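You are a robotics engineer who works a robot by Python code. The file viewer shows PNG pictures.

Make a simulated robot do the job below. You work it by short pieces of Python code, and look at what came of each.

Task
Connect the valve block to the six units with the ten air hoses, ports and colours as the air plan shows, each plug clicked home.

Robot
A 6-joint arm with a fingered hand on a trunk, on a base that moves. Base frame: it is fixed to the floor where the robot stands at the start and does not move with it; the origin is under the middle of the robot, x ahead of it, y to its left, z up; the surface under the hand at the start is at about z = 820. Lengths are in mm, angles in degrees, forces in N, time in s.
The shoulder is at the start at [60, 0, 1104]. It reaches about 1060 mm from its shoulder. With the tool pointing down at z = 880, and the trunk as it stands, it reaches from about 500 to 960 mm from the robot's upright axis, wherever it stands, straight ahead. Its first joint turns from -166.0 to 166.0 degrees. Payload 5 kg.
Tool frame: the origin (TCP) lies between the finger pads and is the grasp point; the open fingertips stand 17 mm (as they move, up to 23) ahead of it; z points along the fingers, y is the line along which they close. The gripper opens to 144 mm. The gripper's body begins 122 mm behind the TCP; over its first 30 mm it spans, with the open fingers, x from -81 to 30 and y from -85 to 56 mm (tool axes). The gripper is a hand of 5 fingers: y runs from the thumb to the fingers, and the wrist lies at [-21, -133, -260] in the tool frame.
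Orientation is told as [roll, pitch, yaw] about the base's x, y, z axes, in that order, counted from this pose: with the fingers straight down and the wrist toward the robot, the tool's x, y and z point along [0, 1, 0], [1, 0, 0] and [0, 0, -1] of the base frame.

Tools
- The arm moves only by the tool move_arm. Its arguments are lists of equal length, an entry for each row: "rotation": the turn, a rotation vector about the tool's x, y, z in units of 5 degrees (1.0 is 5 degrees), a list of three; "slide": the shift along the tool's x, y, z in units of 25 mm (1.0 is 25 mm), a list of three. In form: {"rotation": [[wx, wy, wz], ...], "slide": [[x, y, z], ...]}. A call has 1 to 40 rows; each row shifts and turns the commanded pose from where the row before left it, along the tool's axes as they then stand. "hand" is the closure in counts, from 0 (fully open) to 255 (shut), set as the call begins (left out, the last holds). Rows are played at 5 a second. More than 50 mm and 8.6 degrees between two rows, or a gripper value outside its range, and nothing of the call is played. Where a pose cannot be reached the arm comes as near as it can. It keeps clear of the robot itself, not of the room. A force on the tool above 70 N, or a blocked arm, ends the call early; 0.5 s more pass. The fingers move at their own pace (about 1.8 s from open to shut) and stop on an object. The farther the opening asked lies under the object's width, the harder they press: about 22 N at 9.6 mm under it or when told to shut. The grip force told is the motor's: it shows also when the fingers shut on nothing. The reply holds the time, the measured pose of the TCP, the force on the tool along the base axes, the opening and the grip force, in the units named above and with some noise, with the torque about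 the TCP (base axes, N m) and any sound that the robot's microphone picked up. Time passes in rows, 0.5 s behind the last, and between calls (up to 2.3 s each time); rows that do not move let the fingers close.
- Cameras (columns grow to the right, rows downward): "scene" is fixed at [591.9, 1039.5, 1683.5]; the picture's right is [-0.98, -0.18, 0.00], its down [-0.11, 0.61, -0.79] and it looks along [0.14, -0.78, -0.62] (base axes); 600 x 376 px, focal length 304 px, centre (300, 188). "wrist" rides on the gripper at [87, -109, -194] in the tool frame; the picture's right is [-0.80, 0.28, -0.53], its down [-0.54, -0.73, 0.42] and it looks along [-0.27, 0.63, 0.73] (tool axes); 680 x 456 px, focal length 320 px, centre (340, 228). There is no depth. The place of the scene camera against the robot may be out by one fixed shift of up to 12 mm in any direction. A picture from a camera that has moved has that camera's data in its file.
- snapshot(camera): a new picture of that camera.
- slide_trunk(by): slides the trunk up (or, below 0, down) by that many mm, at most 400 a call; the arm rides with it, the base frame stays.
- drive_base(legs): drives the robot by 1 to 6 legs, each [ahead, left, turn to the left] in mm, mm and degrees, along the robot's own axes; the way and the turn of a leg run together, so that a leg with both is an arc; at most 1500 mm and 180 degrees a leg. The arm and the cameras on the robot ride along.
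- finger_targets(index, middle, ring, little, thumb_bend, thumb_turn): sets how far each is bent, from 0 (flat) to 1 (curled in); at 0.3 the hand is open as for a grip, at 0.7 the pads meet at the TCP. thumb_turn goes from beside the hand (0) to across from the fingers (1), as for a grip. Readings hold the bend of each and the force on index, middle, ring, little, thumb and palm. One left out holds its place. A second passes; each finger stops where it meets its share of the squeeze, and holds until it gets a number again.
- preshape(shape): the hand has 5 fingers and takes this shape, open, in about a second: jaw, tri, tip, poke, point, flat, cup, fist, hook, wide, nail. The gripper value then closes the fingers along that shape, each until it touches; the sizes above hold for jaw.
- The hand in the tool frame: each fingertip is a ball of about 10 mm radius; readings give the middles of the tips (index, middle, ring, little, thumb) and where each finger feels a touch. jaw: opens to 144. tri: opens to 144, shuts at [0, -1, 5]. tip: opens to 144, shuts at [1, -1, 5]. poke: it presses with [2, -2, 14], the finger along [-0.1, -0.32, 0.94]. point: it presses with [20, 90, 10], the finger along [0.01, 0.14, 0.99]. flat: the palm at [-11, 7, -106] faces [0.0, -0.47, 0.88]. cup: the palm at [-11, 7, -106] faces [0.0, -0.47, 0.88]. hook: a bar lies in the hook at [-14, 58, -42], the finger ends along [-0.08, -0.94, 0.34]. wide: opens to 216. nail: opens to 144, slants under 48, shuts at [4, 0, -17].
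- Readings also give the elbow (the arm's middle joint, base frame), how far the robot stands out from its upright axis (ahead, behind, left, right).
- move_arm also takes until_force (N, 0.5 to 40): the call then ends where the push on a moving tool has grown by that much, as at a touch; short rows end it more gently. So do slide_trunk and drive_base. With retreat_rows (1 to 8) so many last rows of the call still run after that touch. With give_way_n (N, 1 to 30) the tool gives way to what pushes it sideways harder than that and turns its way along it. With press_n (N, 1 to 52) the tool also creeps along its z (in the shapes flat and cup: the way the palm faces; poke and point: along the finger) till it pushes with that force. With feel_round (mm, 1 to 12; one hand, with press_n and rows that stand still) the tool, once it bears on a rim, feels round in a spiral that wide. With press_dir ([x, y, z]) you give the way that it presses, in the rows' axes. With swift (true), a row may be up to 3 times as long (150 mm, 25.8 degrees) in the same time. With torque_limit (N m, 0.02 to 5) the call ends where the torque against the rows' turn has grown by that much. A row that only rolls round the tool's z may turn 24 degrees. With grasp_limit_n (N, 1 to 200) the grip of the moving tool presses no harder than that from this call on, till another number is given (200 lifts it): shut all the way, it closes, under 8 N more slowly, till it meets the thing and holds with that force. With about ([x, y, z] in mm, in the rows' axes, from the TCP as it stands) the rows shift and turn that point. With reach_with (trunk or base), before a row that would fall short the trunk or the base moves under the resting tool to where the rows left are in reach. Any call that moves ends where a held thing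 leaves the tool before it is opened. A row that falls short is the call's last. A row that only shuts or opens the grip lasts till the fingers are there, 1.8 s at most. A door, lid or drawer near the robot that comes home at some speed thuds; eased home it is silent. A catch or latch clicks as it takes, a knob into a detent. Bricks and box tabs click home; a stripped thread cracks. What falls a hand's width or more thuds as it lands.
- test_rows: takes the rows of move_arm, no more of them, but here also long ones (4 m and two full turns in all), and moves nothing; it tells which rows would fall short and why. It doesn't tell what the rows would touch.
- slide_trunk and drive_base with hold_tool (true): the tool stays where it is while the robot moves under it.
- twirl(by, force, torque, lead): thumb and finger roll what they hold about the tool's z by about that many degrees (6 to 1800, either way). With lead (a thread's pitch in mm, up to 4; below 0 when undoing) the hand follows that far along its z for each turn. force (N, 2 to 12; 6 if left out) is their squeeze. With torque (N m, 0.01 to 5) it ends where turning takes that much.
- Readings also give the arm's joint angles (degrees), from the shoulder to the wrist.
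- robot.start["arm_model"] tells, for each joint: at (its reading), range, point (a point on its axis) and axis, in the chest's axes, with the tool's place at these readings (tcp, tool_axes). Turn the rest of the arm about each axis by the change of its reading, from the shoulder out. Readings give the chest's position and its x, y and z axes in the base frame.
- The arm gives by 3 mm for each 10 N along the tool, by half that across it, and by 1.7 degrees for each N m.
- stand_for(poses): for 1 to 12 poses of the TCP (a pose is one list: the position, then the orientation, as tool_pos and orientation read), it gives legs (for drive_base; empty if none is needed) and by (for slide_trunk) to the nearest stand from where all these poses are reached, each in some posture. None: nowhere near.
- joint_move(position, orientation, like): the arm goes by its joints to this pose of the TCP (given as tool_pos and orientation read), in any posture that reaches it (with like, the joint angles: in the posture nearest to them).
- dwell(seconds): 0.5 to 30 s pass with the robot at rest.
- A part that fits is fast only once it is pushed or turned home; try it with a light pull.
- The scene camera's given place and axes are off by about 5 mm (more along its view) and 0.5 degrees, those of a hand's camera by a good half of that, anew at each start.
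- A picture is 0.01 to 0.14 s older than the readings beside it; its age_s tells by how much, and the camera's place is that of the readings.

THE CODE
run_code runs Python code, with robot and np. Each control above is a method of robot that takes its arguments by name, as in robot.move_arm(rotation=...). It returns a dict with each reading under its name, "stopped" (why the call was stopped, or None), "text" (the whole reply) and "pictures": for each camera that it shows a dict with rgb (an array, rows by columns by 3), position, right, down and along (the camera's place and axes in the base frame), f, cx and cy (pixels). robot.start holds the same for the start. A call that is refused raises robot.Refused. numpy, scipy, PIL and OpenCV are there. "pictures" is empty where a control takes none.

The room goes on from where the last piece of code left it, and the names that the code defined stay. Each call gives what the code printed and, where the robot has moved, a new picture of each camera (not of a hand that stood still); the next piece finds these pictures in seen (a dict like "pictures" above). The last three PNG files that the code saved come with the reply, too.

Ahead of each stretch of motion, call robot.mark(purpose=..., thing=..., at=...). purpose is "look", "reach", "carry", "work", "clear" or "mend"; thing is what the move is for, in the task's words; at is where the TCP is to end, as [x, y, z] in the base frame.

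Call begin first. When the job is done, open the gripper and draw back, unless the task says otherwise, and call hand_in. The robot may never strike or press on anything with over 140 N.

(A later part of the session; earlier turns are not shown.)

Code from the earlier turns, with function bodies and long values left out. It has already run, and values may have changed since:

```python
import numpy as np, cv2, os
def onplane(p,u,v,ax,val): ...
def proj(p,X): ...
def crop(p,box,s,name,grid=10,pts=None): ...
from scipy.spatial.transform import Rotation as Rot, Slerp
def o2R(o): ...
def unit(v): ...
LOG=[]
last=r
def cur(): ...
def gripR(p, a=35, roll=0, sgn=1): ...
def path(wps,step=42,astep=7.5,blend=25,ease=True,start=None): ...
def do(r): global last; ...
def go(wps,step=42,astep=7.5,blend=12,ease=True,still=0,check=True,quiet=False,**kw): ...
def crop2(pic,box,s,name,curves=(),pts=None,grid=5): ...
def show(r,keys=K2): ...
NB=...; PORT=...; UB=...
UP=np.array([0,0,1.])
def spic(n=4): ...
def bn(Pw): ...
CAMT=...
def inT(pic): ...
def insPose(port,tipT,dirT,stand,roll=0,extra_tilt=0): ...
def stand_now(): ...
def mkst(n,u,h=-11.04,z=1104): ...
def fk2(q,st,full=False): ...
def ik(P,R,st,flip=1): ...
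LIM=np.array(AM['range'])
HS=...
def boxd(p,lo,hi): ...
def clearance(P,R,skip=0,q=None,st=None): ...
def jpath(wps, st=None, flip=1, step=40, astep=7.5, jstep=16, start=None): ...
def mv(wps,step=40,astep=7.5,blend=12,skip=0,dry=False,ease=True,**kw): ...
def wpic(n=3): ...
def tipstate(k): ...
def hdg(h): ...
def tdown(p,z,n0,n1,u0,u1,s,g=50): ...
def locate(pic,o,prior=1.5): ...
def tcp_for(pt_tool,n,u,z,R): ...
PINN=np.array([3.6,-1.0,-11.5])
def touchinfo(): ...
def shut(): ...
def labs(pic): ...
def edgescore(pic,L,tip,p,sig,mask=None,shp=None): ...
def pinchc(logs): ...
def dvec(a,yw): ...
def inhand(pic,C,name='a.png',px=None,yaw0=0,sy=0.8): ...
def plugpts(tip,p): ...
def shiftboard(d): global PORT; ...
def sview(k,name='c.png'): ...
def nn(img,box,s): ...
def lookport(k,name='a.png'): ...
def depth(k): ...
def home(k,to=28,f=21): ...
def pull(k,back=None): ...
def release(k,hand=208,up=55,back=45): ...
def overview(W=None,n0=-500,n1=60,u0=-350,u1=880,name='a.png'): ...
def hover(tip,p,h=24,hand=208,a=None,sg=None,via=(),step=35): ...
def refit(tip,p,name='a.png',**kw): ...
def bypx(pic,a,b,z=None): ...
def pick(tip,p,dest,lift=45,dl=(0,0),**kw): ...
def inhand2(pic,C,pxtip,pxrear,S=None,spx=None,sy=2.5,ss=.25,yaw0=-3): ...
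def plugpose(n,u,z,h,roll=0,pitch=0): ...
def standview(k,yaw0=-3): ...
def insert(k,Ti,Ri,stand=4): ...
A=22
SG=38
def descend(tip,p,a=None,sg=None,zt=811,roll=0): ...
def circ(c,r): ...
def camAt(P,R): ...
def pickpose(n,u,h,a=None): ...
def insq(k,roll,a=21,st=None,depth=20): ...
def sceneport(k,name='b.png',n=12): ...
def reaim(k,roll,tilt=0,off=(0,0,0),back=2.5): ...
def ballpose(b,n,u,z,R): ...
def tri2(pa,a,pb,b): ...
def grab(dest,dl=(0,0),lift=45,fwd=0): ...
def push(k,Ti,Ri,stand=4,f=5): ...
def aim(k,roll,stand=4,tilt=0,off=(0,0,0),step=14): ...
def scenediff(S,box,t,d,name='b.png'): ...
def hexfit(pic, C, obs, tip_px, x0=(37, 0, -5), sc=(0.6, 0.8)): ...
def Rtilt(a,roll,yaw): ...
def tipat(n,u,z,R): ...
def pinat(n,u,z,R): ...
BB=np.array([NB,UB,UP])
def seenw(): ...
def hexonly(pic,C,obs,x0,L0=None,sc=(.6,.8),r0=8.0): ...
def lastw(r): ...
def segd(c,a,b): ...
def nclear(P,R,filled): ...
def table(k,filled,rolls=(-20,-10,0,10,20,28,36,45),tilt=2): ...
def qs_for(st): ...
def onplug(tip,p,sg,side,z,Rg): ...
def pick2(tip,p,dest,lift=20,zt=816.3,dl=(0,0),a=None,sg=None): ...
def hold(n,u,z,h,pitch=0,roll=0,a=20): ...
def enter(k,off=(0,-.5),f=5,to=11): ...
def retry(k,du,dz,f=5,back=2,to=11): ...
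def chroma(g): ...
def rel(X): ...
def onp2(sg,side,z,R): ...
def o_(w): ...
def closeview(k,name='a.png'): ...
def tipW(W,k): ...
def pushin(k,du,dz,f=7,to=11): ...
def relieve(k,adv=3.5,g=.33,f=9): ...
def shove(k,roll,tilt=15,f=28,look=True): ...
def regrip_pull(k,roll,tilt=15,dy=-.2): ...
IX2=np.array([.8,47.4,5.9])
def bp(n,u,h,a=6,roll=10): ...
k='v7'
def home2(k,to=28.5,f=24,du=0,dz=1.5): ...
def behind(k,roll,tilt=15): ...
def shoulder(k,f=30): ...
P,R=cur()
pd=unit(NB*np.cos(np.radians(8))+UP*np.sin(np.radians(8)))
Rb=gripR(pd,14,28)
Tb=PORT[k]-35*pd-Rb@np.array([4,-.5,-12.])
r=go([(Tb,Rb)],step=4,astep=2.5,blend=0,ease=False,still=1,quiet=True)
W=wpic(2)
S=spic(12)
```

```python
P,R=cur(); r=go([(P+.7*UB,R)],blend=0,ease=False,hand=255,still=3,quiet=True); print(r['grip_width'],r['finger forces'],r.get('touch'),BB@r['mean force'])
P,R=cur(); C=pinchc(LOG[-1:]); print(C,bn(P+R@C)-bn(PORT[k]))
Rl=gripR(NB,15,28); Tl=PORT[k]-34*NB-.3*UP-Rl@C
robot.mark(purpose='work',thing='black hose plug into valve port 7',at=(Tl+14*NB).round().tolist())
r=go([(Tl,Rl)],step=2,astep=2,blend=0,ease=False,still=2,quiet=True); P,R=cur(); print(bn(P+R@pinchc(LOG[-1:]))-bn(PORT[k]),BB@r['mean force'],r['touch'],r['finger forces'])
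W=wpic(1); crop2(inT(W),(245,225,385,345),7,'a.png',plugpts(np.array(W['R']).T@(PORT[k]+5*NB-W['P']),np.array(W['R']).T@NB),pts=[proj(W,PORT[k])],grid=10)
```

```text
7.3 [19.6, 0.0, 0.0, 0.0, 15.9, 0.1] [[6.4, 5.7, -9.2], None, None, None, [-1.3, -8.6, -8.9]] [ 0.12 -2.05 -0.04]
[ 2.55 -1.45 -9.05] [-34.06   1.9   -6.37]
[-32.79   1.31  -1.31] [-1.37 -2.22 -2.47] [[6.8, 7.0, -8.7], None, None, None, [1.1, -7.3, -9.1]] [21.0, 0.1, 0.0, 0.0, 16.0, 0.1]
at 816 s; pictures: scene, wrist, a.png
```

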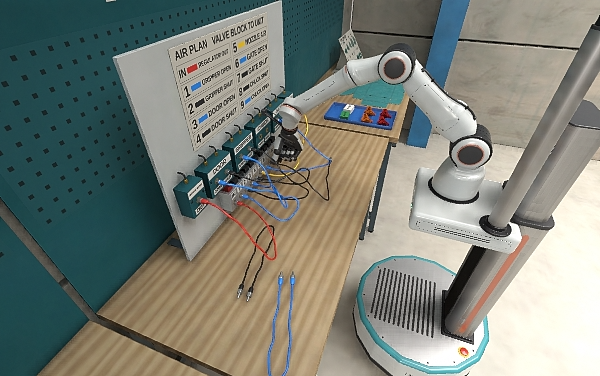

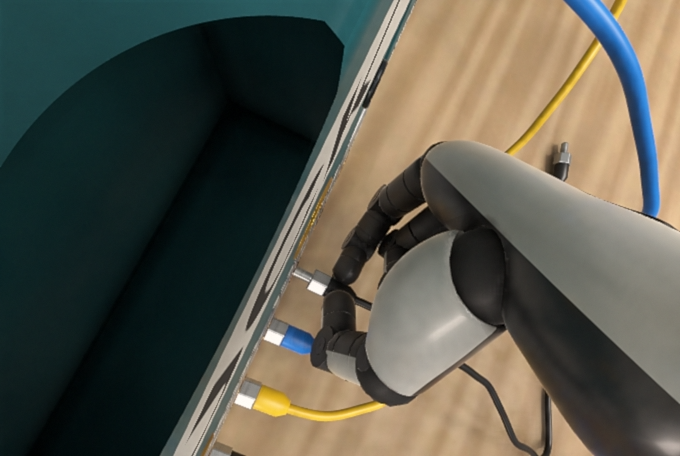

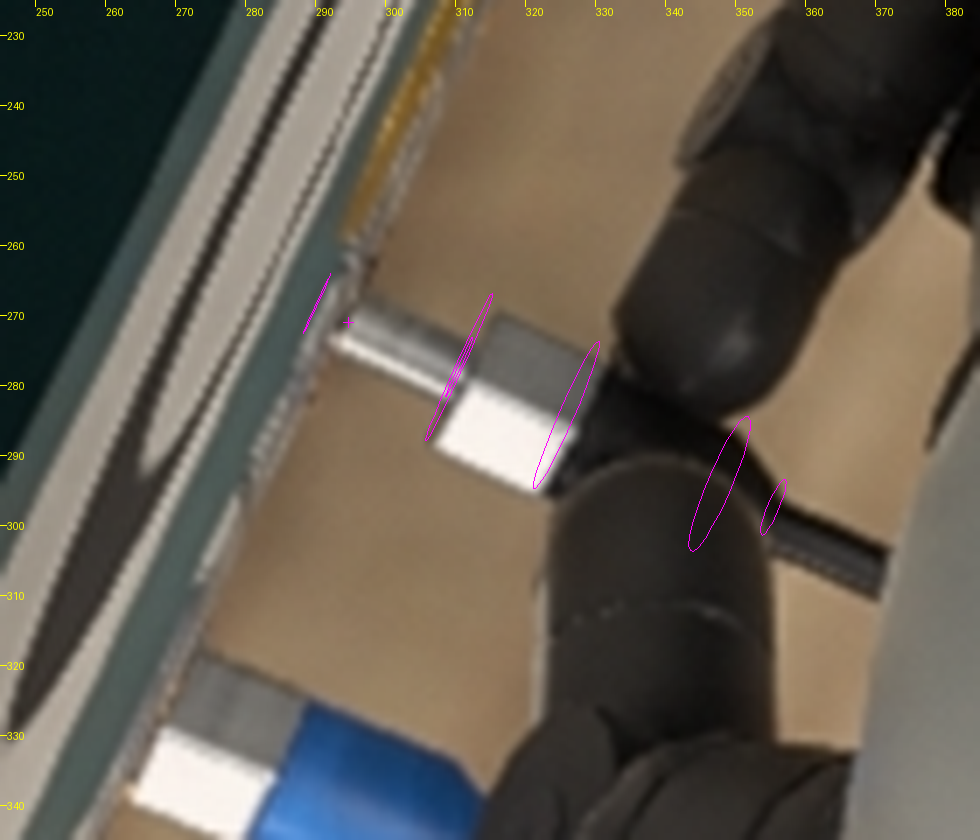

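```python
import inspect
P,R=cur(); print(bn(P)-bn(PORT['v7']), last['finger forces'], last['touch'], last['grip_width'])
W=wpic(1); crop2(inT(W),(225,205,385,355),6,'a.png',pts=[proj(W,PORT[k]-s*NB) for s in (0,12,35)],grid=10)
```

```text
[-34.29   5.65  -9.9 ] [21.0, 0.1, 0.0, 0.0, 16.0, 0.1] [[6.8, 7.0, -8.7], None, None, None, [1.1, -7.3, -9.1]] 6.4
at 816 s; pictures: a.png
```

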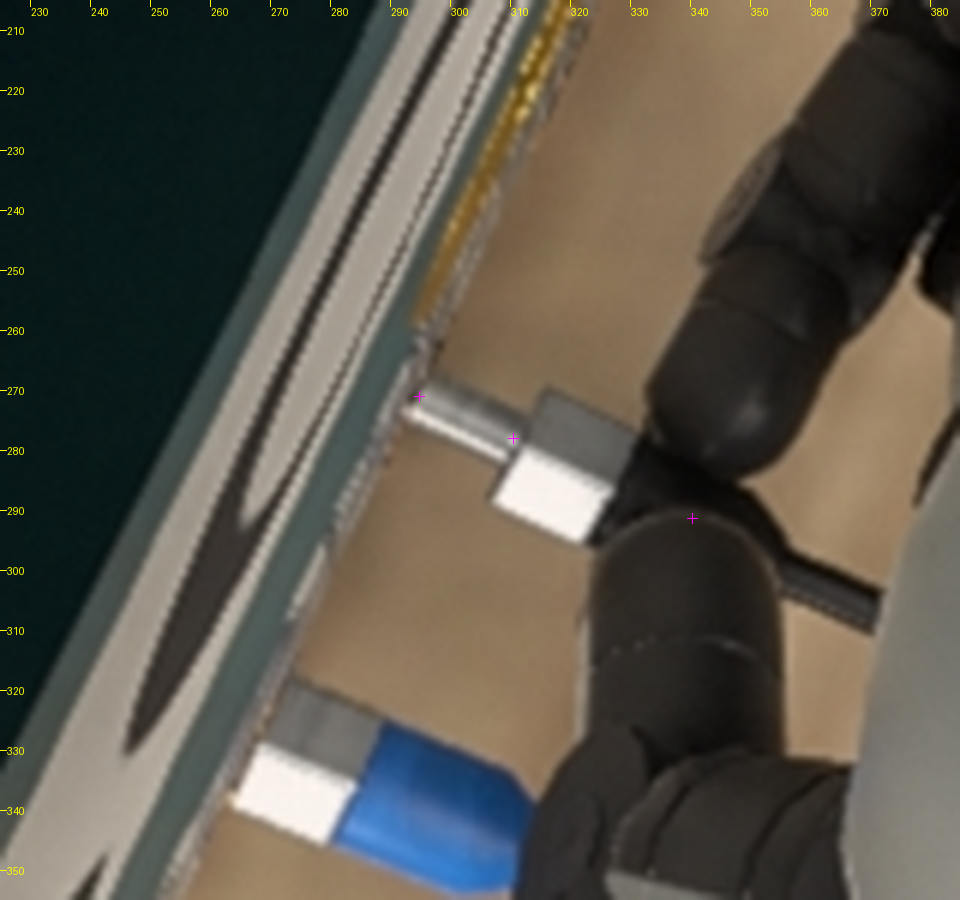

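```python
P,R=cur(); tipT=R.T@(PORT['v7']+4.3*NB-P); dirT=R.T@NB; print(tipT,dirT)
robot.mark(purpose='work',thing='black hose plug into port 7',at=(P+14*NB).round().tolist())
e=-0.8*UB-0.3*UP
r=go([(P+e+1.0*NB,R),(P+e+9*NB,R)],step=2.0,blend=0,ease=False,until_force=9,quiet=True); tipstate(k); print(r['finger forces'],r['touch'])
W=wpic(1); crop2(inT(W),(245,235,365,335),8,'a.png',pts=[proj(W,PORT[k]-s*NB) for s in (0,12,35)],grid=10)
```

```text
[40.23  0.46 -0.97] [0.97 0.   0.26]
   tip [11.2 -1.6 -1.1] F [-6.9 -0.8 -2.1]
[20.2, 0.0, 0.0, 0.0, 17.0, 0.0] [[5.0, 6.4, -9.1], None, None, None, [2.1, -8.3, -8.5]]
at 817 s; pictures: scene, wrist, a.png
```

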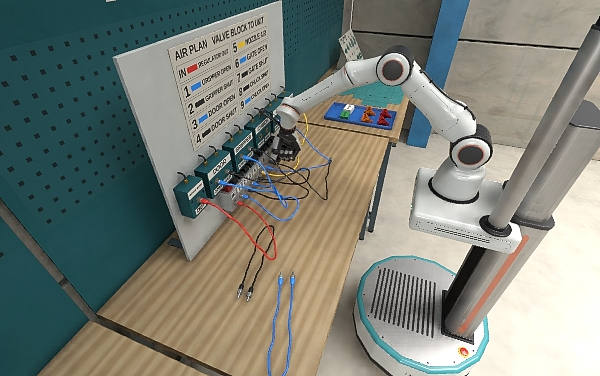

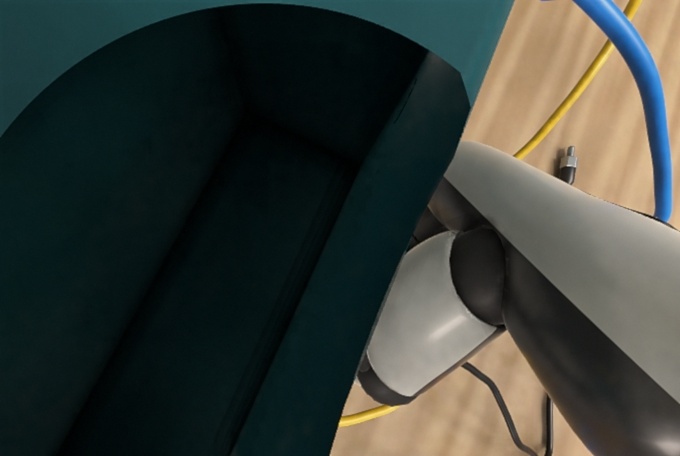

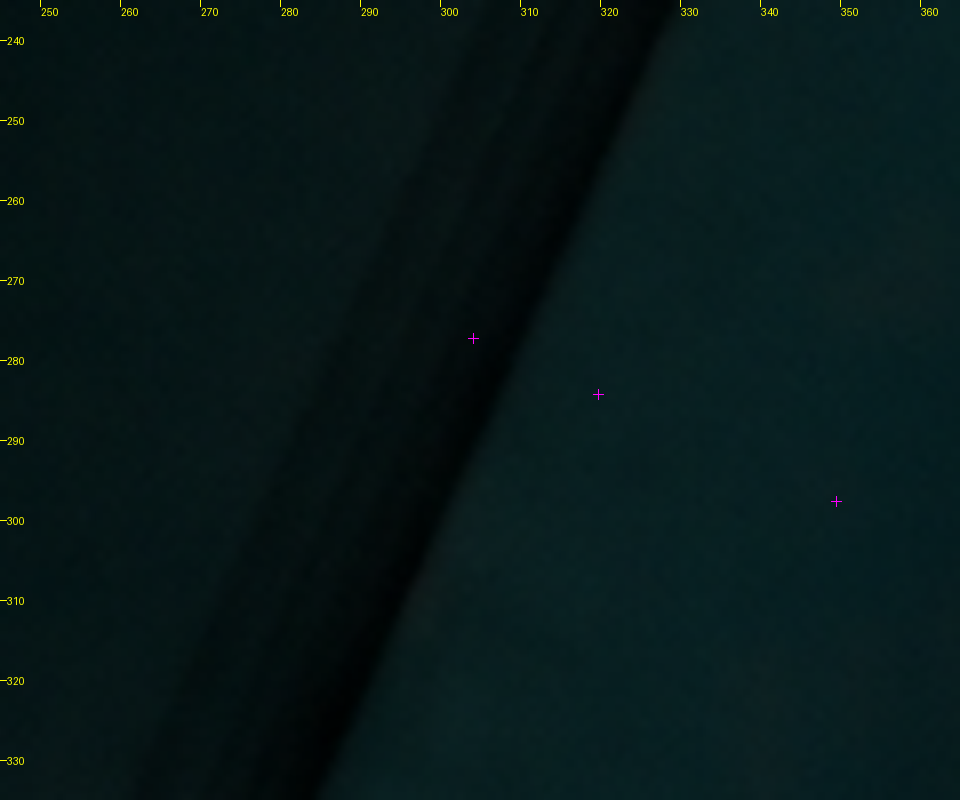

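```python
P,R=cur(); print(clearance(P+8*NB,R,2))
s=home2(k,f=22); print('snap',s)
```

```text
(np.float64(8.4), ('block', 3))
   >> heard: snap
   tip [22.4 -2.2 -1.1] F [-15.6  -0.3  -0.9]
[20.1, 0.1, 0.0, 0.0, 18.8, 0.1] [[5.3, 6.2, -9.0], None, None, None, [1.7, -8.3, -9.7]]
snap True
at 819 s; pictures: scene, wrist
```

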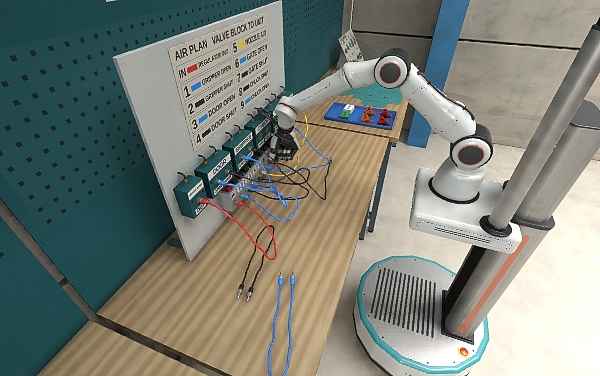

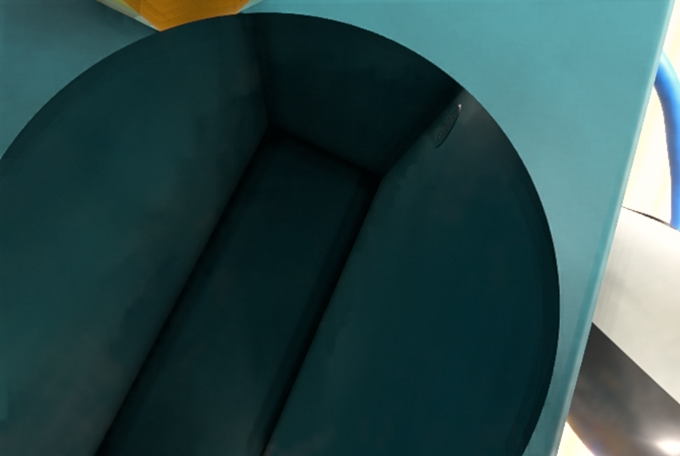

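```python
ok=pull(k)
if ok:
    wp=release(k,up=50,back=65); P,R=cur()
    r=go(wp,step=25,blend=10); print(bn(cur()[0]))
```

```text
tip [20.5 -1.4 -0.9] F [ 4.3 -1.4 -4.3]
   pull holds 4.3
   open 11.8 [0.0, 0.0, 0.1, 0.1, 0.0, 0.0] [-1.0, -0.5, -0.1]
clock: 822.4 | tool_pos: [840.0, -52.6, 951.3] | orientation: [15.4, 27.7, -100.4] | force: [0.1, 0.7, -0.6] | wrist_torque: [0.0, 0.03, 0.02] | grip_width: 26.5 | gripper_force: 0.0 | finger forces: [0.0, 0.1, 0.1, 0.0, 0.0, 0.1] | fingertips: [[3.9, 24.3, -16.1], [-12.9, -6.1, -67.0], [-35.4, -10.3, -79.1], [-51.0, -11.8, -88.2], [2.7, -24.0, -18.1]]
[-85.92  64.57 951.3 ]
at 822 s; pictures: scene, wrist
```

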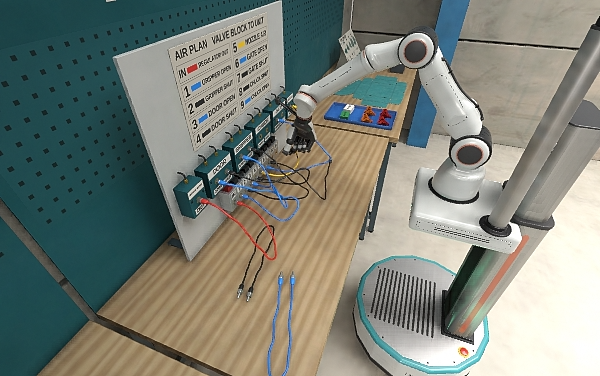

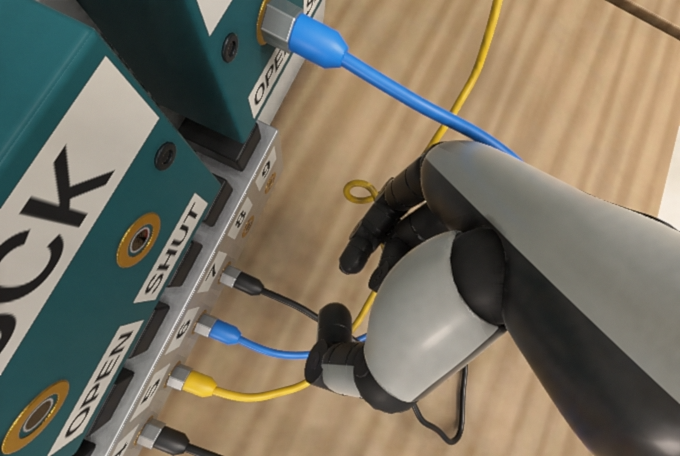

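```python
S=spic(12); crop(S,(270,110,370,220),10,'a.png',grid=10)
tdown(S,826,-500,60,-350,400,2).save('b.png')
print(last['joint angles'],last['chest position'],A,SG,PINN,HS)
```

```text
[4.1, 33.2, 0.0, 93.9, -26.2, 47.1, 91.1] [135.3, 127.9, 1171.4] 22 38 [  3.6  -1.  -11.5] [((4, 14, -17), 10), ((4, -16, -17), 12), ((4, 38, -26), 11), ((4, -42, -26), 14), ((4, 55, -55), 13), ((4, -55, -65), 18), ((0, -45, -105), 28), ((10, 25, -105), 20), ((-13, 28, -40), 11), ((-36, 25, -50), 11), ((-55, 20, -62), 11), ((-13, 50, -58), 12), ((-38, 48, -66), 12), ((-60, 40, -76), 12), ((-60, 15, -110), 22), ((-21, -25, -135), 45), ((-21, -65, -175), 42), ((92, -114, -203), 18), ((50, -110, -203), 10), ((-21, -133, -260), 60)]
at 822 s; pictures: a.png, b.png
```

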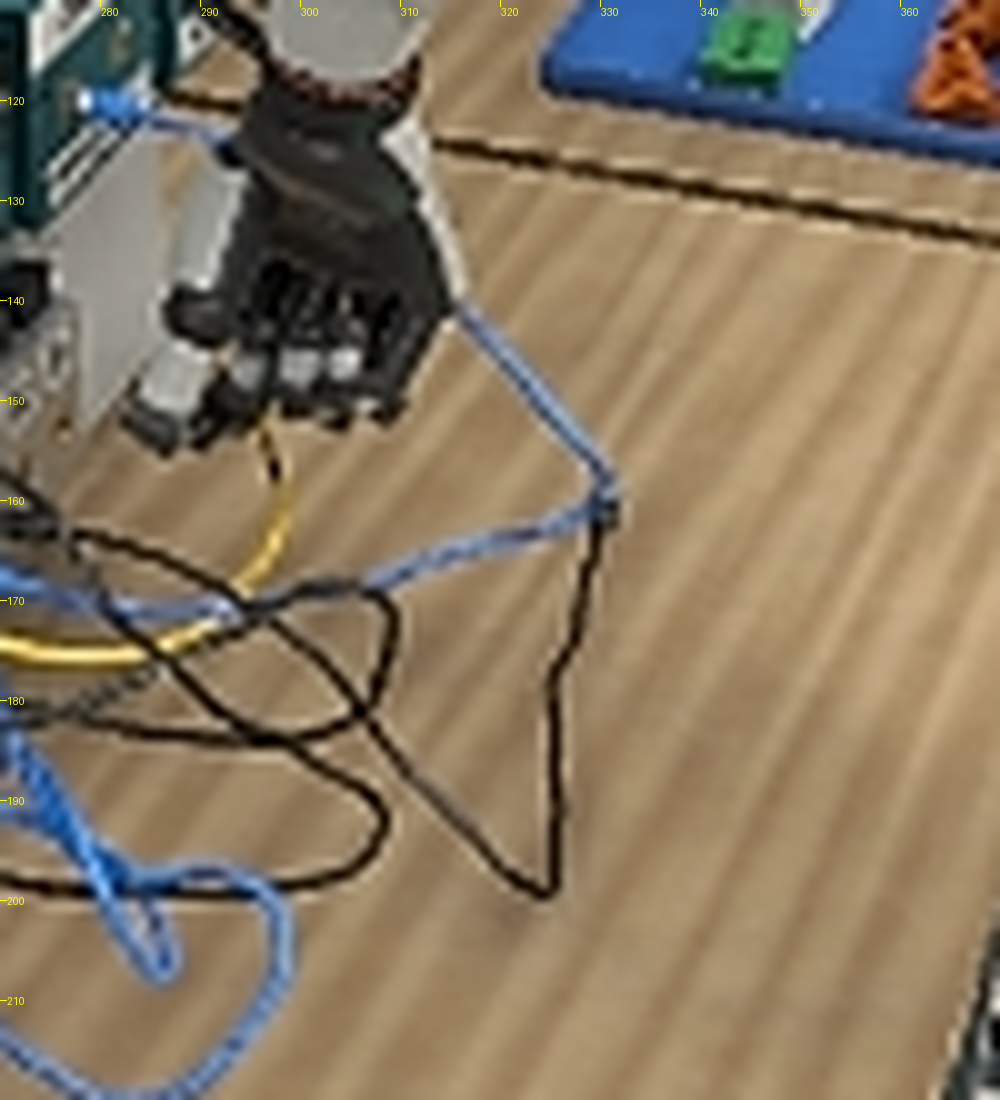

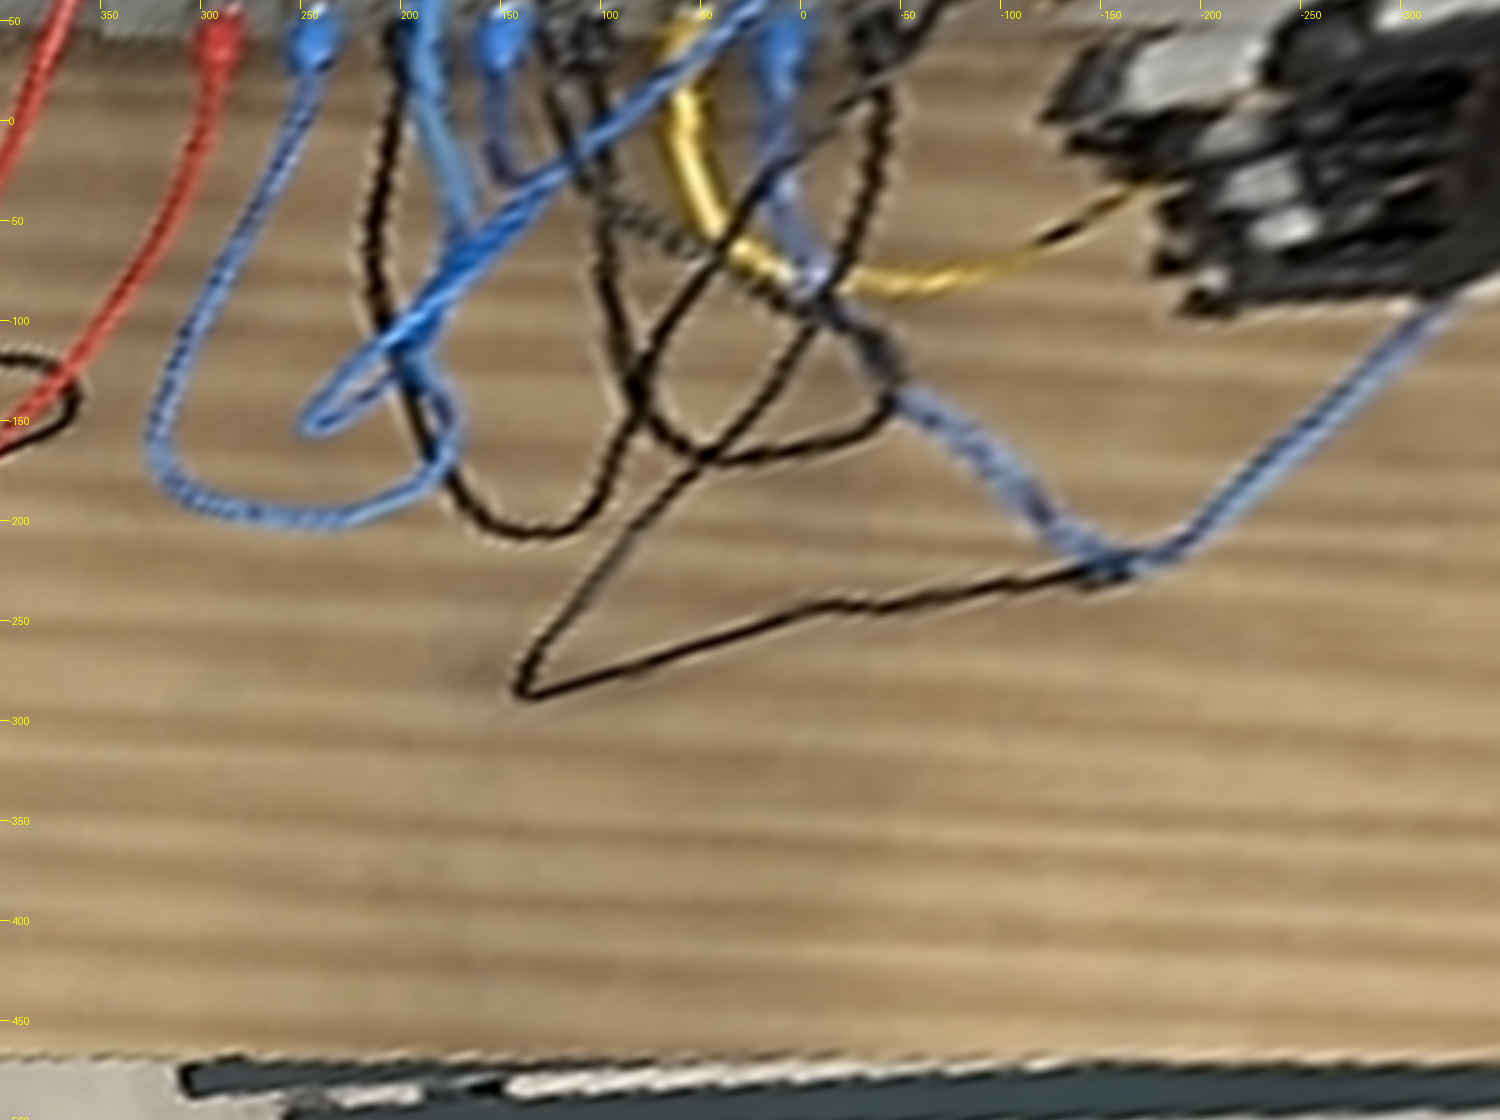

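```python
l=[x for x in LOG if abs(x['clock']-817.0)<.05][0]
P0,R0=np.array(l['tool_pos']),o2R(l['orientation'])
q=dict(CAMT); q['position']=P0+R0@np.array(CAMT['position'])
for a_ in('right','down','along'): q[a_]=R0@np.array(CAMT[a_])
t0,p0=bypx(q,(571.5,146),(566,190)); print(bn(t0))
print(bn(onplane(q,549,400,2,823.5)),bn(onplane(q,549,450,2,823.5)))
# hoses in the air: rough polylines (n,u,z)
W=seenw()
def tri(pw,ps): return bn(tri2(W,pw,S,ps)) 
```

```text
by pixels: middle [-227.9 -155.3  827.5] heading -80.5 len 55.4
[-223.56 -180.9   827.5 ]
[-283.72   95.03  823.5 ] [-297.84  139.77  823.5 ]
at 822 s; pictures: none, as the robot has not moved
```

```python
AIR={'B1':[(0,-26,1071),(-50,-26,1068),(-110,-24,1045),(-200,-22,975),(-270,-20,910),(-230,30,895),(-170,85,900),(-100,120,908),(-50,126,915)],
'Y':[(0,-181,1071),(-50,-181,1068),(-115,-170,1030),(-125,-100,965),(-85,-25,932),(-110,40,905),(-110,130,900),(-50,168,914)],
'K2':[(-50,254,1070),(-240,230,1030),(-200,220,950),(-50,294,915)]}
def airclear(P,R,extra=(),names=None,st=None):
    S_=[(bn(P+R@np.array(c)),r,i) for i,(c,r) in enumerate(list(HS)+list(extra))]
    q=ik(P,R,st or stand_now(),1)
    if q is not None:
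        _,_,s,e,w=fk2(q,st or stand_now(),True); S_+=[(bn(e+(w-e)*t),55,'fore') for t in(0,.25,.5,.75)]
    out={}
    for nm,pl in AIR.items():
        if names and nm not in names: continue
        pl=np.array(pl,float); out[nm]=min(((round(min(segd(c,a,b) for a,b in zip(pl[:-1],pl[1:]))-3-r),i) for c,r,i in S_),key=lambda x:x[0])
    return out
EX=[((1,-48,4),11),((2,-62,-25),13),((1,47,6),10)]
for h in(-20,0,20,35):
    Rg=gripR(hdg(h),22,8)
    print(h,[airclear(*ballpose(IX2,n,-140,833.5,Rg),extra=EX,names=['B1','Y']) for n in(-200,-270,-345)])
for n,h in((-228,-80),(-300,-80),(-340,-70),(-340,-90),(-370,-80),(-370,-100)):
    T,Rg=pickpose(n,-160,h); print(n,h,airclear(T,Rg,names=['B1','Y']),ik(T,Rg,stand_now(),1).round(0))
```

```text
-20 [{'B1': (2, 6), 'Y': (70, 6)}, {'B1': (4, 5), 'Y': (134, 5)}, {'B1': (46, 21), 'Y': (200, 17)}]
0 [{'B1': (12, 6), 'Y': (92, 7)}, {'B1': (16, 5), 'Y': (159, 7)}, {'B1': (77, 21), 'Y': (232, 3)}]
20 [{'B1': (21, 5), 'Y': (96, 7)}, {'B1': (45, 21), 'Y': (162, 7)}, {'B1': (108, 3), 'Y': (235, 7)}]
35 [{'B1': (36, 21), 'Y': (97, 7)}, {'B1': (69, 3), 'Y': (162, 7)}, {'B1': (128, 1), 'Y': (232, 4)}]
-228 -80 {'B1': (-47, 19), 'Y': (6, 17)} [ 11.  60.   0.  75. -58.  94. 154.]
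-300 -80 {'B1': (-8, 19), 'Y': (56, 17)} [ 12.  52.   0.  93. -56.  83. 162.]
-340 -70 {'B1': (33, 16), 'Y': (101, 17)} [ 12.  45.   0. 107. -61.  71. 167.]
-340 -90 {'B1': (1, 19), 'Y': (73, 19)} [ 14.  51.   0.  95. -52.  84. 167.]
-370 -80 {'B1': (34, 19), 'Y': (121, 19)} [ 14.  45.   0. 107. -56.  74. 169.]
-370 -100 {'B1': (14, 19), 'Y': (68, 19)} [ 17.  50.   0.  95. -48.  86. 170.]
at 822 s; pictures: none, as the robot has not moved
```

```python
COL='black'; k='gaS'
Rs=gripR(hdg(20),22,8)
Ts,_=ballpose(IX2,-203,-130,832.5,Rs)
w=[o_(hold(-210,50,1060,8,0,18,a=20)),o_(hold(-245,-30,1040,15,0,12,a=22)),(Ts+[0,0,130]-25*NB-8*UB,Rs,'o'),(Ts+[0,0,45],Rs)]
d=path(jpath(w),40,7.5,30,True)
print([ (airclear(P_,R_,extra=EX)['B1'][0],airclear(P_,R_,extra=EX)['K2'][0],airclear(P_,R_,extra=EX)['Y'][0]) for P_,R_ in d])
print(mv(w,blend=30,dry=True))
```

```text
[(18, 96, 11), (23, 97, 19), (29, 98, 28), (35, 102, 37), (41, 109, 45), (42, 116, 54), (36, 124, 62), (33, 133, 71), (33, 142, 79), (35, 140, 87), (34, 136, 95), (30, 131, 104), (29, 128, 112), (30, 125, 119), (34, 124, 124), (34, 130, 125), (33, 154, 116), (46, 185, 103), (54, 216, 95), (32, 240, 90), (13, 250, 91), (3, 243, 91), (0, 235, 92)]
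CHECK False 23 rows; qmin [   3.    3.    0.   85. -118.   12.   96.] qmax [ 21.  38.   0. 131.   1.  68. 167.] dq 26.0 clear (np.float64(62.6), ('block', 3)) row 0
False
at 822 s; pictures: scene, wrist
```

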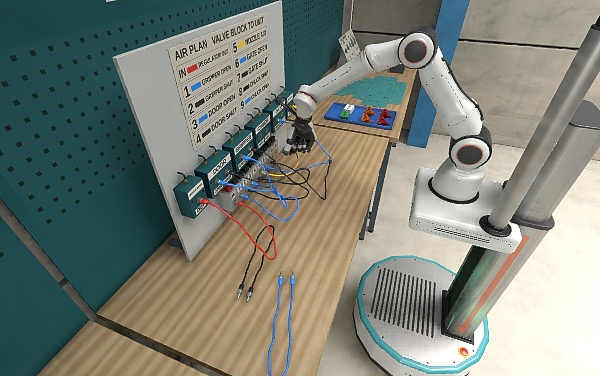

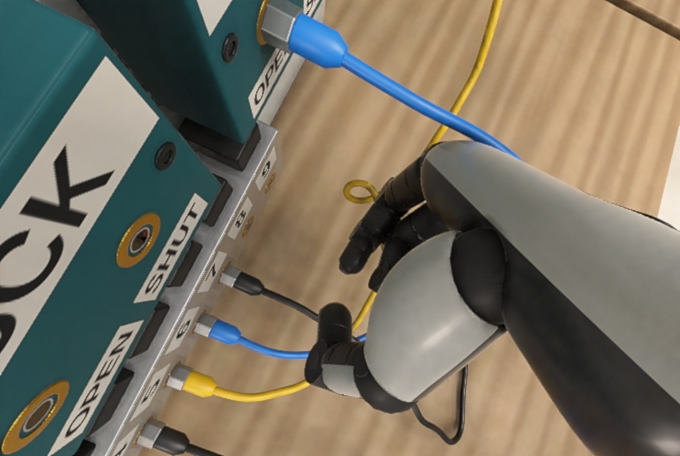

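```python
for h in(-20,-10,0,10):
  for ro in(8,):
    Rs=gripR(hdg(h),22,ro)
    print(h,ro,[(ik(*ballpose(IX2,n,u,z,Rs),stand_now(),1).round(0)[4:].tolist(),airclear(*ballpose(IX2,n,u,z,Rs),extra=EX)['B1']) for n,u,z in((-215,-135,950),(-203,-132,875),(-203,-132,832.5),(-280,-115,832.5),(-360,-100,832.5))])
```

```text
-20 8 [([-66.0, 51.0, 137.0], (-2, 21)), ([-72.0, 46.0, 149.0], (1, 6)), ([-76.0, 43.0, 156.0], (-6, 6)), ([-84.0, 41.0, 169.0], (-18, 5)), ([-94.0, 39.0, -178.0], (60, 21))]
-10 8 [([-68.0, 41.0, 135.0], (5, 21)), ([-78.0, 37.0, 150.0], (-4, 5)), ([-85.0, 36.0, 159.0], (-4, 6)), ([-97.0, 35.0, 174.0], (-3, 5)), ([-109.0, 35.0, -172.0], (74, 3))]
0 8 [([-71.0, 32.0, 131.0], (5, 20)), ([-87.0, 29.0, 152.0], (-2, 5)), ([-98.0, 28.0, 164.0], (4, 6)), ([-114.0, 30.0, -179.0], (13, 5)), ([-128.0, 33.0, -165.0], (88, 3))]
10 8 [([-72.0, 22.0, 126.0], (11, 20)), ([-99.0, 21.0, 157.0], (6, 21)), ([-115.0, 22.0, 173.0], (9, 5)), ([-134.0, 26.0, -170.0], (29, 5)), ([-149.0, 31.0, -158.0], (102, 3))]
at 822 s; pictures: none, as the robot has not moved
```

```python
print(bn(stand_now()[0]))
Ti,Ri=insPose(PORT['gaS'],np.array([41,-2,-.5]),dvec(12,0),10,24,2)
for bu in(-44,107,250,330):
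  for cz in(1090,1171,1260):
    st=mkst(-811,bu,cz) 
    f=lambda PR:(lambda q:None if q is None else q.round(0)[[3,4,5,6]].astype(int).tolist())(ik(*PR,st,1))
    print(bu,cz,'sweep h-5',f(ballpose(IX2,-203,-132,832.5,gripR(hdg(-5),22,8))),f(ballpose(IX2,-350,-100,832.5,gripR(hdg(-5),22,8))),'pick',f(pickpose(-350,-140,-60)),f(pickpose(-350,-140,-95)),'ins',f((Ti,Ri)))
```

```text
[-812.03  108.72 1171.4 ]
-44 1090 sweep h-5 [121, -73, 44, 149] [145, -78, 44, 165] pick [118, -56, 77, 168] [100, -43, 95, 172] ins [71, -36, 78, 76]
-44 1171 sweep h-5 [108, -69, 45, 139] [135, -78, 42, 158] pick [105, -59, 81, 160] [84, -49, 104, 164] ins [46, -39, 89, 67]
-44 1260 sweep h-5 [97, -65, 52, 135] [125, -71, 49, 154] pick [94, -57, 90, 157] [72, -50, 113, 162] ins None
107 1090 sweep h-5 [119, -77, 33, 143] [145, -95, 30, 164] pick [117, -65, 70, 162] [96, -52, 93, 162] ins [63, -33, 78, 61]
107 1171 sweep h-5 [104, -68, 35, 129] [133, -88, 29, 154] pick [102, -66, 75, 153] [77, -57, 103, 153] ins [23, -40, 99, 49]
107 1260 sweep h-5 [98, -65, 42, 128] [127, -79, 36, 151] pick [95, -63, 82, 152] [69, -57, 111, 153] ins None
250 1090 sweep h-5 [109, -71, 25, 127] [135, -105, 18, 160] pick [108, -72, 65, 152] [83, -60, 95, 151] ins [40, -32, 87, 44]
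250 1171 sweep h-5 [92, -58, 29, 110] [121, -86, 19, 140] pick [91, -70, 71, 143] [60, -65, 107, 139] ins None
250 1260 sweep h-5 [89, -59, 35, 114] [120, -81, 26, 141] pick [88, -68, 78, 144] [55, -65, 114, 140] ins None
330 1090 sweep h-5 [100, -60, 22, 110] [126, -99, 13, 149] pick [99, -73, 64, 146] [71, -64, 97, 143] ins None
330 1171 sweep h-5 [82, -48, 29, 94] [112, -72, 15, 122] pick [81, -70, 71, 136] [41, -71, 114, 127] ins None
330 1260 sweep h-5 [81, -52, 34, 102] [113, -75, 21, 130] pick [80, -69, 76, 137] [38, -72, 121, 128] ins None
at 822 s; pictures: none, as the robot has not moved
```

```python
for bu in(-44,107,250,330):
  for cz in(1090,1171,1260):
    st=mkst(-811,bu,z=cz) 
    f=lambda PR:(lambda q:None if q is None else q.round(0)[[3,4,5,6]].astype(int).tolist())(ik(*PR,st,1))
    print(bu,cz,'sweep h-5',f(ballpose(IX2,-203,-132,832.5,gripR(hdg(-5),22,8))),f(ballpose(IX2,-350,-100,832.5,gripR(hdg(-5),22,8))),'pick',f(pickpose(-350,-140,-60)),f(pickpose(-350,-140,-95)),'ins',f((Ti,Ri)))
print(LIM)
```

```text
-44 1090 sweep h-5 [121, -70, 47, 147] [145, -73, 48, 162] pick [118, -54, 79, 167] [101, -42, 96, 172] ins [71, -37, 80, 77]
-44 1171 sweep h-5 [120, -80, 42, 163] [143, -88, 42, -175] pick [116, -54, 70, 175] [99, -39, 87, 178] ins [79, -34, 68, 84]
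-44 1260 sweep h-5 [115, -92, 39, 179] [138, -106, 41, -153] pick [110, -54, 63, -177] [93, -37, 80, -178] ins [83, -33, 57, 91]
107 1090 sweep h-5 [121, -75, 35, 141] [147, -89, 33, 159] pick [119, -64, 72, 161] [98, -51, 94, 163] ins [65, -34, 80, 62]
107 1171 sweep h-5 [119, -91, 32, 161] [145, -116, 34, -170] pick [116, -66, 64, 171] [96, -49, 86, 169] ins [73, -30, 67, 69]
107 1260 sweep h-5 [115, -108, 32, -180] [139, -137, 41, -151] pick [110, -68, 59, 180] [90, -47, 79, 174] ins [77, -28, 56, 75]
250 1090 sweep h-5 [112, -70, 26, 126] [138, -98, 20, 154] pick [111, -71, 67, 153] [87, -59, 95, 152] ins [45, -33, 87, 46]
250 1171 sweep h-5 [110, -91, 23, 151] [136, -134, 25, -171] pick [108, -74, 61, 162] [84, -57, 88, 158] ins [56, -28, 73, 53]
250 1260 sweep h-5 [106, -113, 24, 173] [131, -153, 34, -156] pick [102, -77, 57, 171] [78, -56, 83, 163] ins [61, -25, 61, 58]
330 1090 sweep h-5 [103, -61, 23, 112] [129, -94, 14, 145] pick [103, -73, 65, 146] [76, -63, 97, 144] ins None
330 1171 sweep h-5 [102, -82, 19, 137] [128, -137, 19, -174] pick [100, -76, 60, 156] [73, -61, 91, 150] ins [36, -30, 83, 42]
330 1260 sweep h-5 [98, -107, 19, 162] [123, -157, 28, -158] pick [94, -79, 56, 164] [66, -60, 86, 154] ins [45, -25, 69, 48]
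[[-164.  164.]
 [ -84.  118.]
 [   0.    0.]
 [   2.  147.]
 [-164.  164.]
 [-164.  164.]
 [-172.  172.]]
at 822 s; pictures: none, as the robot has not moved
```

```python
Rs=gripR(hdg(-3),22,8)
Ts,_=ballpose(IX2,-203,-138,832.5,Rs)
w=[o_(hold(-205,50,1065,0,0,18,a=20)),o_(hold(-240,-30,1055,-3,0,12,a=22)),(Ts+[0,0,135],Rs,'o')]
d=path(jpath(w),40,7.5,30,True)
print([ (airclear(P_,R_,extra=EX)['B1'][0],airclear(P_,R_,extra=EX)['K2'][0],airclear(P_,R_,extra=EX)['Y'][0]) for P_,R_ in d])
if mv(w,blend=30,dry=True):
    robot.mark(purpose='reach',thing='loose black hose plug, to slide it out from under the blue hose',at=Ts.round().tolist())
    r=mv(w,blend=30,hand=125,quiet=True)
    r=do(robot.slide_trunk(by=-82)); show(r); print(r['chest position'])
```

```text
[(18, 95, 12), (24, 96, 21), (30, 98, 30), (37, 102, 39), (44, 108, 49), (44, 115, 58), (39, 123, 67), (38, 133, 76), (39, 141, 85), (37, 140, 94), (33, 136, 103), (31, 132, 112), (32, 129, 121), (36, 126, 126), (38, 132, 129), (45, 158, 122), (59, 187, 110), (37, 213, 92), (7, 234, 74), (8, 240, 71)]
CHECK True 20 rows; qmin [  1.   4.   0.  85. -66.  37. 109.] qmax [ 12.  38.   0. 124.   0.  69. 159.] dq 6.0 clear (np.float64(62.6), ('block', 3)) row 0
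CHECK True 20 rows; qmin [  1.   4.   0.  85. -66.  37. 109.] qmax [ 12.  38.   0. 124.   0.  69. 159.] dq 6.0 clear (np.float64(62.6), ('block', 3)) row 0
   >> stops so far: 1, the hardest at 79 N ; stopped in row 20: the force on the tool passed its limit at 79 N (the readings are from after the stop); the commanded pose is now the measured one
clock: 829.2 | tool_pos: [885.3, -160.0, 1087.1] | orientation: [1.0, -22.7, 4.9] | force: [-37.5, 13.5, 2.8] | wrist_torque: [-0.63, -0.28, 0.23] | grip_width: 71.3 | gripper_force: 0.0 | finger forces: [2.1, 4.2, 0.1, 0.0, 0.0, 0.0] | fingertips: [[6.4, -13.7, -7.1], [-11.8, -6.0, -65.5], [-34.1, -11.7, -81.9], [-50.5, -11.9, -87.5], [0.0, -46.9, 4.6]] | touch: [[8.0, -9.7, 1.3], [-16.4, 32.3, -31.9], None, None, None]
[130.7, 130.7, 1137.8]
at 830 s; hardest force stop 79 N; pictures: scene, wrist
```

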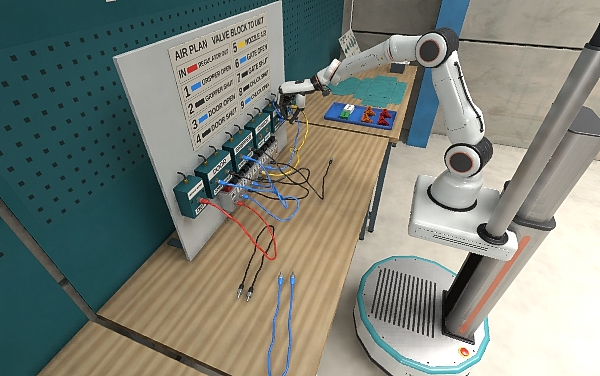

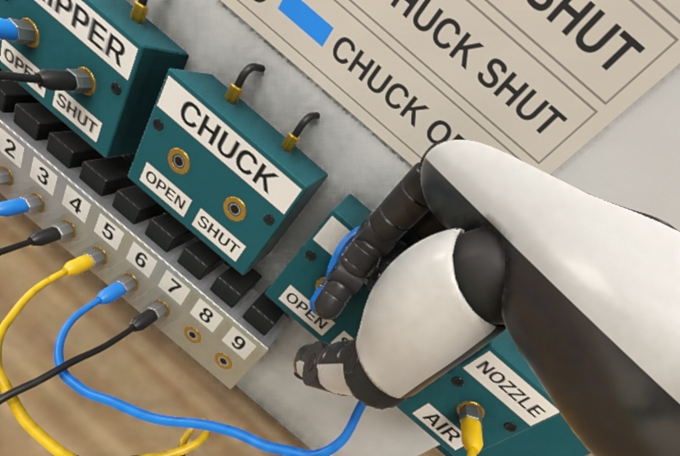

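```python
import types,dis
def gl(code):
    s={i.argval for i in dis.get_instructions(code) if i.opname=='LOAD_GLOBAL'}
    for c in code.co_consts:
        if isinstance(c,types.CodeType): s|=gl(c)
    return s
mine={'P0','R0','q','l','t0','p0','f','d','w','S','W','st','a_','h','n','ro','bu','cz','Ti','Ri','EX','AIR','tri','e','s','r','ok','wp','T','Rg','Rs','Ts','P','R','u','z'}
for nm,o in list(globals().items()):
    if isinstance(o,types.FunctionType) and o.__globals__ is globals():
        g=gl(o.__code__)&mine
        if g: print(nm,g)
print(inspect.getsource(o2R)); print(R0)
for x in LOG[-2:]: print(x['text'][:1500]); print()
```

```text
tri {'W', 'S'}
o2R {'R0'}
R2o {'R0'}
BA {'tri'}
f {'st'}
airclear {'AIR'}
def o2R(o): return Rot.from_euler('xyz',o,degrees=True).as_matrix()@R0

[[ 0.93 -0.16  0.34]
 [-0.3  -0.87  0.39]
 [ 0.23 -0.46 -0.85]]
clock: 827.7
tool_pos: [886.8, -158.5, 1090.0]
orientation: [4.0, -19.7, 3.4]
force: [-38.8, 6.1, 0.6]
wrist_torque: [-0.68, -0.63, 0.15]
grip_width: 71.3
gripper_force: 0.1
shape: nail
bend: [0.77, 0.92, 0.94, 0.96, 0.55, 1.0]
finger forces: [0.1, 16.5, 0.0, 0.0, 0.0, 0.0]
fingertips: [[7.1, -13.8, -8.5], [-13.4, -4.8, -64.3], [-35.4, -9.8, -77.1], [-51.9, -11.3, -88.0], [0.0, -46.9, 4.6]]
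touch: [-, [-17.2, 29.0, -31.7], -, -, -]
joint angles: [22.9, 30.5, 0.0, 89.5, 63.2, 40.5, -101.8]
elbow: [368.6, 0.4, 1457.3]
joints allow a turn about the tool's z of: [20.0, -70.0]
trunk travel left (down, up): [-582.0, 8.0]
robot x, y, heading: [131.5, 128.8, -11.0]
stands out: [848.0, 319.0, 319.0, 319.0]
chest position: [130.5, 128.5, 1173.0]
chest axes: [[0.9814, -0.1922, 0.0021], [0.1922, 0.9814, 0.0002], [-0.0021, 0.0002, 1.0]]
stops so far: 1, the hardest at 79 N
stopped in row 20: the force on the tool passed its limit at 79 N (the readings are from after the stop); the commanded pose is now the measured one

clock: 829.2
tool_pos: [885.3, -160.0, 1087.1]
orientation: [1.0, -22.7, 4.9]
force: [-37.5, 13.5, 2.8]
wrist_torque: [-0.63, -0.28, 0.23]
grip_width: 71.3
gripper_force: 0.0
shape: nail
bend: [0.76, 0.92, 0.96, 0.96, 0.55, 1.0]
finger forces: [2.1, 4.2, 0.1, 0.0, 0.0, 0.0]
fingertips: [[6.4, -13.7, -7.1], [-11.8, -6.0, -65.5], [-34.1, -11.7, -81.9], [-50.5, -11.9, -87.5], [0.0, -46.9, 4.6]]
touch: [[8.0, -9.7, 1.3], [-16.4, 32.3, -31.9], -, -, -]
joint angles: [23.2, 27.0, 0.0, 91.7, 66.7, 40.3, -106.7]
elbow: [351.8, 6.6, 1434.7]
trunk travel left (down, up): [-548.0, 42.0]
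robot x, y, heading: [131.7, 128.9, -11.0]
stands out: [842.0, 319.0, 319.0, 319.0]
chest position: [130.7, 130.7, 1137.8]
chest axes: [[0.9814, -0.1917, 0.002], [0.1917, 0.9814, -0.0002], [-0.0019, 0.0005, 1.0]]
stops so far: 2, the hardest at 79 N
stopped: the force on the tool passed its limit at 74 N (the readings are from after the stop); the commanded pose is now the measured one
at 830 s; pictures: none, as the robot has not moved
```

```python
R0=np.array([[0,1,0],[1,0,0],[0,0,-1.]])
def o2R(o,_R=R0.copy()): return Rot.from_euler('xyz',o,degrees=True).as_matrix()@_R
def R2o(R,_R=R0.copy()): return Rot.from_matrix(R@_R.T).as_euler('xyz',degrees=True)
P,R=cur(); print(bn(P),(BB@R).round(2)); print('F',BB@np.array(last['force']))
for t_ in last['fingertips']: print('tip',bn(P+R@np.array(t_)).round(0))
for t_ in last['touch']:
    if t_ is not None: print('touch',bn(P+R@np.array(t_)).round(0))
for i_,(c_,r_) in enumerate(HS): print(i_,bn(P+R@np.array(c_)).round(0),r_)
print(ik(P,R,stand_now(),1).round(1),last['joint angles'])
S=spic(8); crop(S,(250,70,350,170),10,'a.png',grid=10)
W=wpic(2); crop2(W,(270,190,440,440),4,'b.png',pts=[proj(W,PORT[kk]) for kk in('gaO','gaS')],grid=10)
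```

```text
[ -21.15  -32.34 1087.1 ] [[-0.28  0.89  0.37]
 [ 0.96  0.25  0.12]
 [ 0.02  0.39 -0.92]]
F [-39.37   6.17   2.8 ]
tip [ -38.  -31. 1088.]
tip [ -47.  -53. 1145.]
tip [ -52.  -78. 1158.]
tip [ -50.  -94. 1162.]
tip [ -61.  -44. 1065.]
touch [ -32.  -27. 1082.]
touch [   0.  -44. 1129.]
0 [ -16.  -27. 1108.] 10
1 [ -43.  -35. 1097.] 12
2 [   2.  -22. 1126.] 11
3 [ -69.  -42. 1095.] 14
4 [   6.  -21. 1159.] 13
5 [ -95.  -50. 1126.] 18
6 [-100.  -56. 1167.] 28
7 [ -40.  -29. 1194.] 20
8 [  -7.  -43. 1135.] 11
9 [  -7.  -67. 1142.] 11
10 [ -11.  -88. 1151.] 11
11 [   6.  -39. 1160.] 12
12 [   8.  -65. 1166.] 12
13 [   3.  -89. 1172.] 12
14 [ -31. -100. 1193.] 22
15 [ -87.  -75. 1202.] 45
16 [-137.  -90. 1223.] 42
17 [-222.    3. 1232.] 18
18 [-207.  -37. 1233.] 10
19 [-229. -118. 1275.] 60
[  23.2   27.1    0.    91.2   66.3   40.4 -106.3] [23.2, 27.0, 0.0, 91.7, 66.7, 40.3, -106.7]
at 830 s; pictures: a.png, b.png
```

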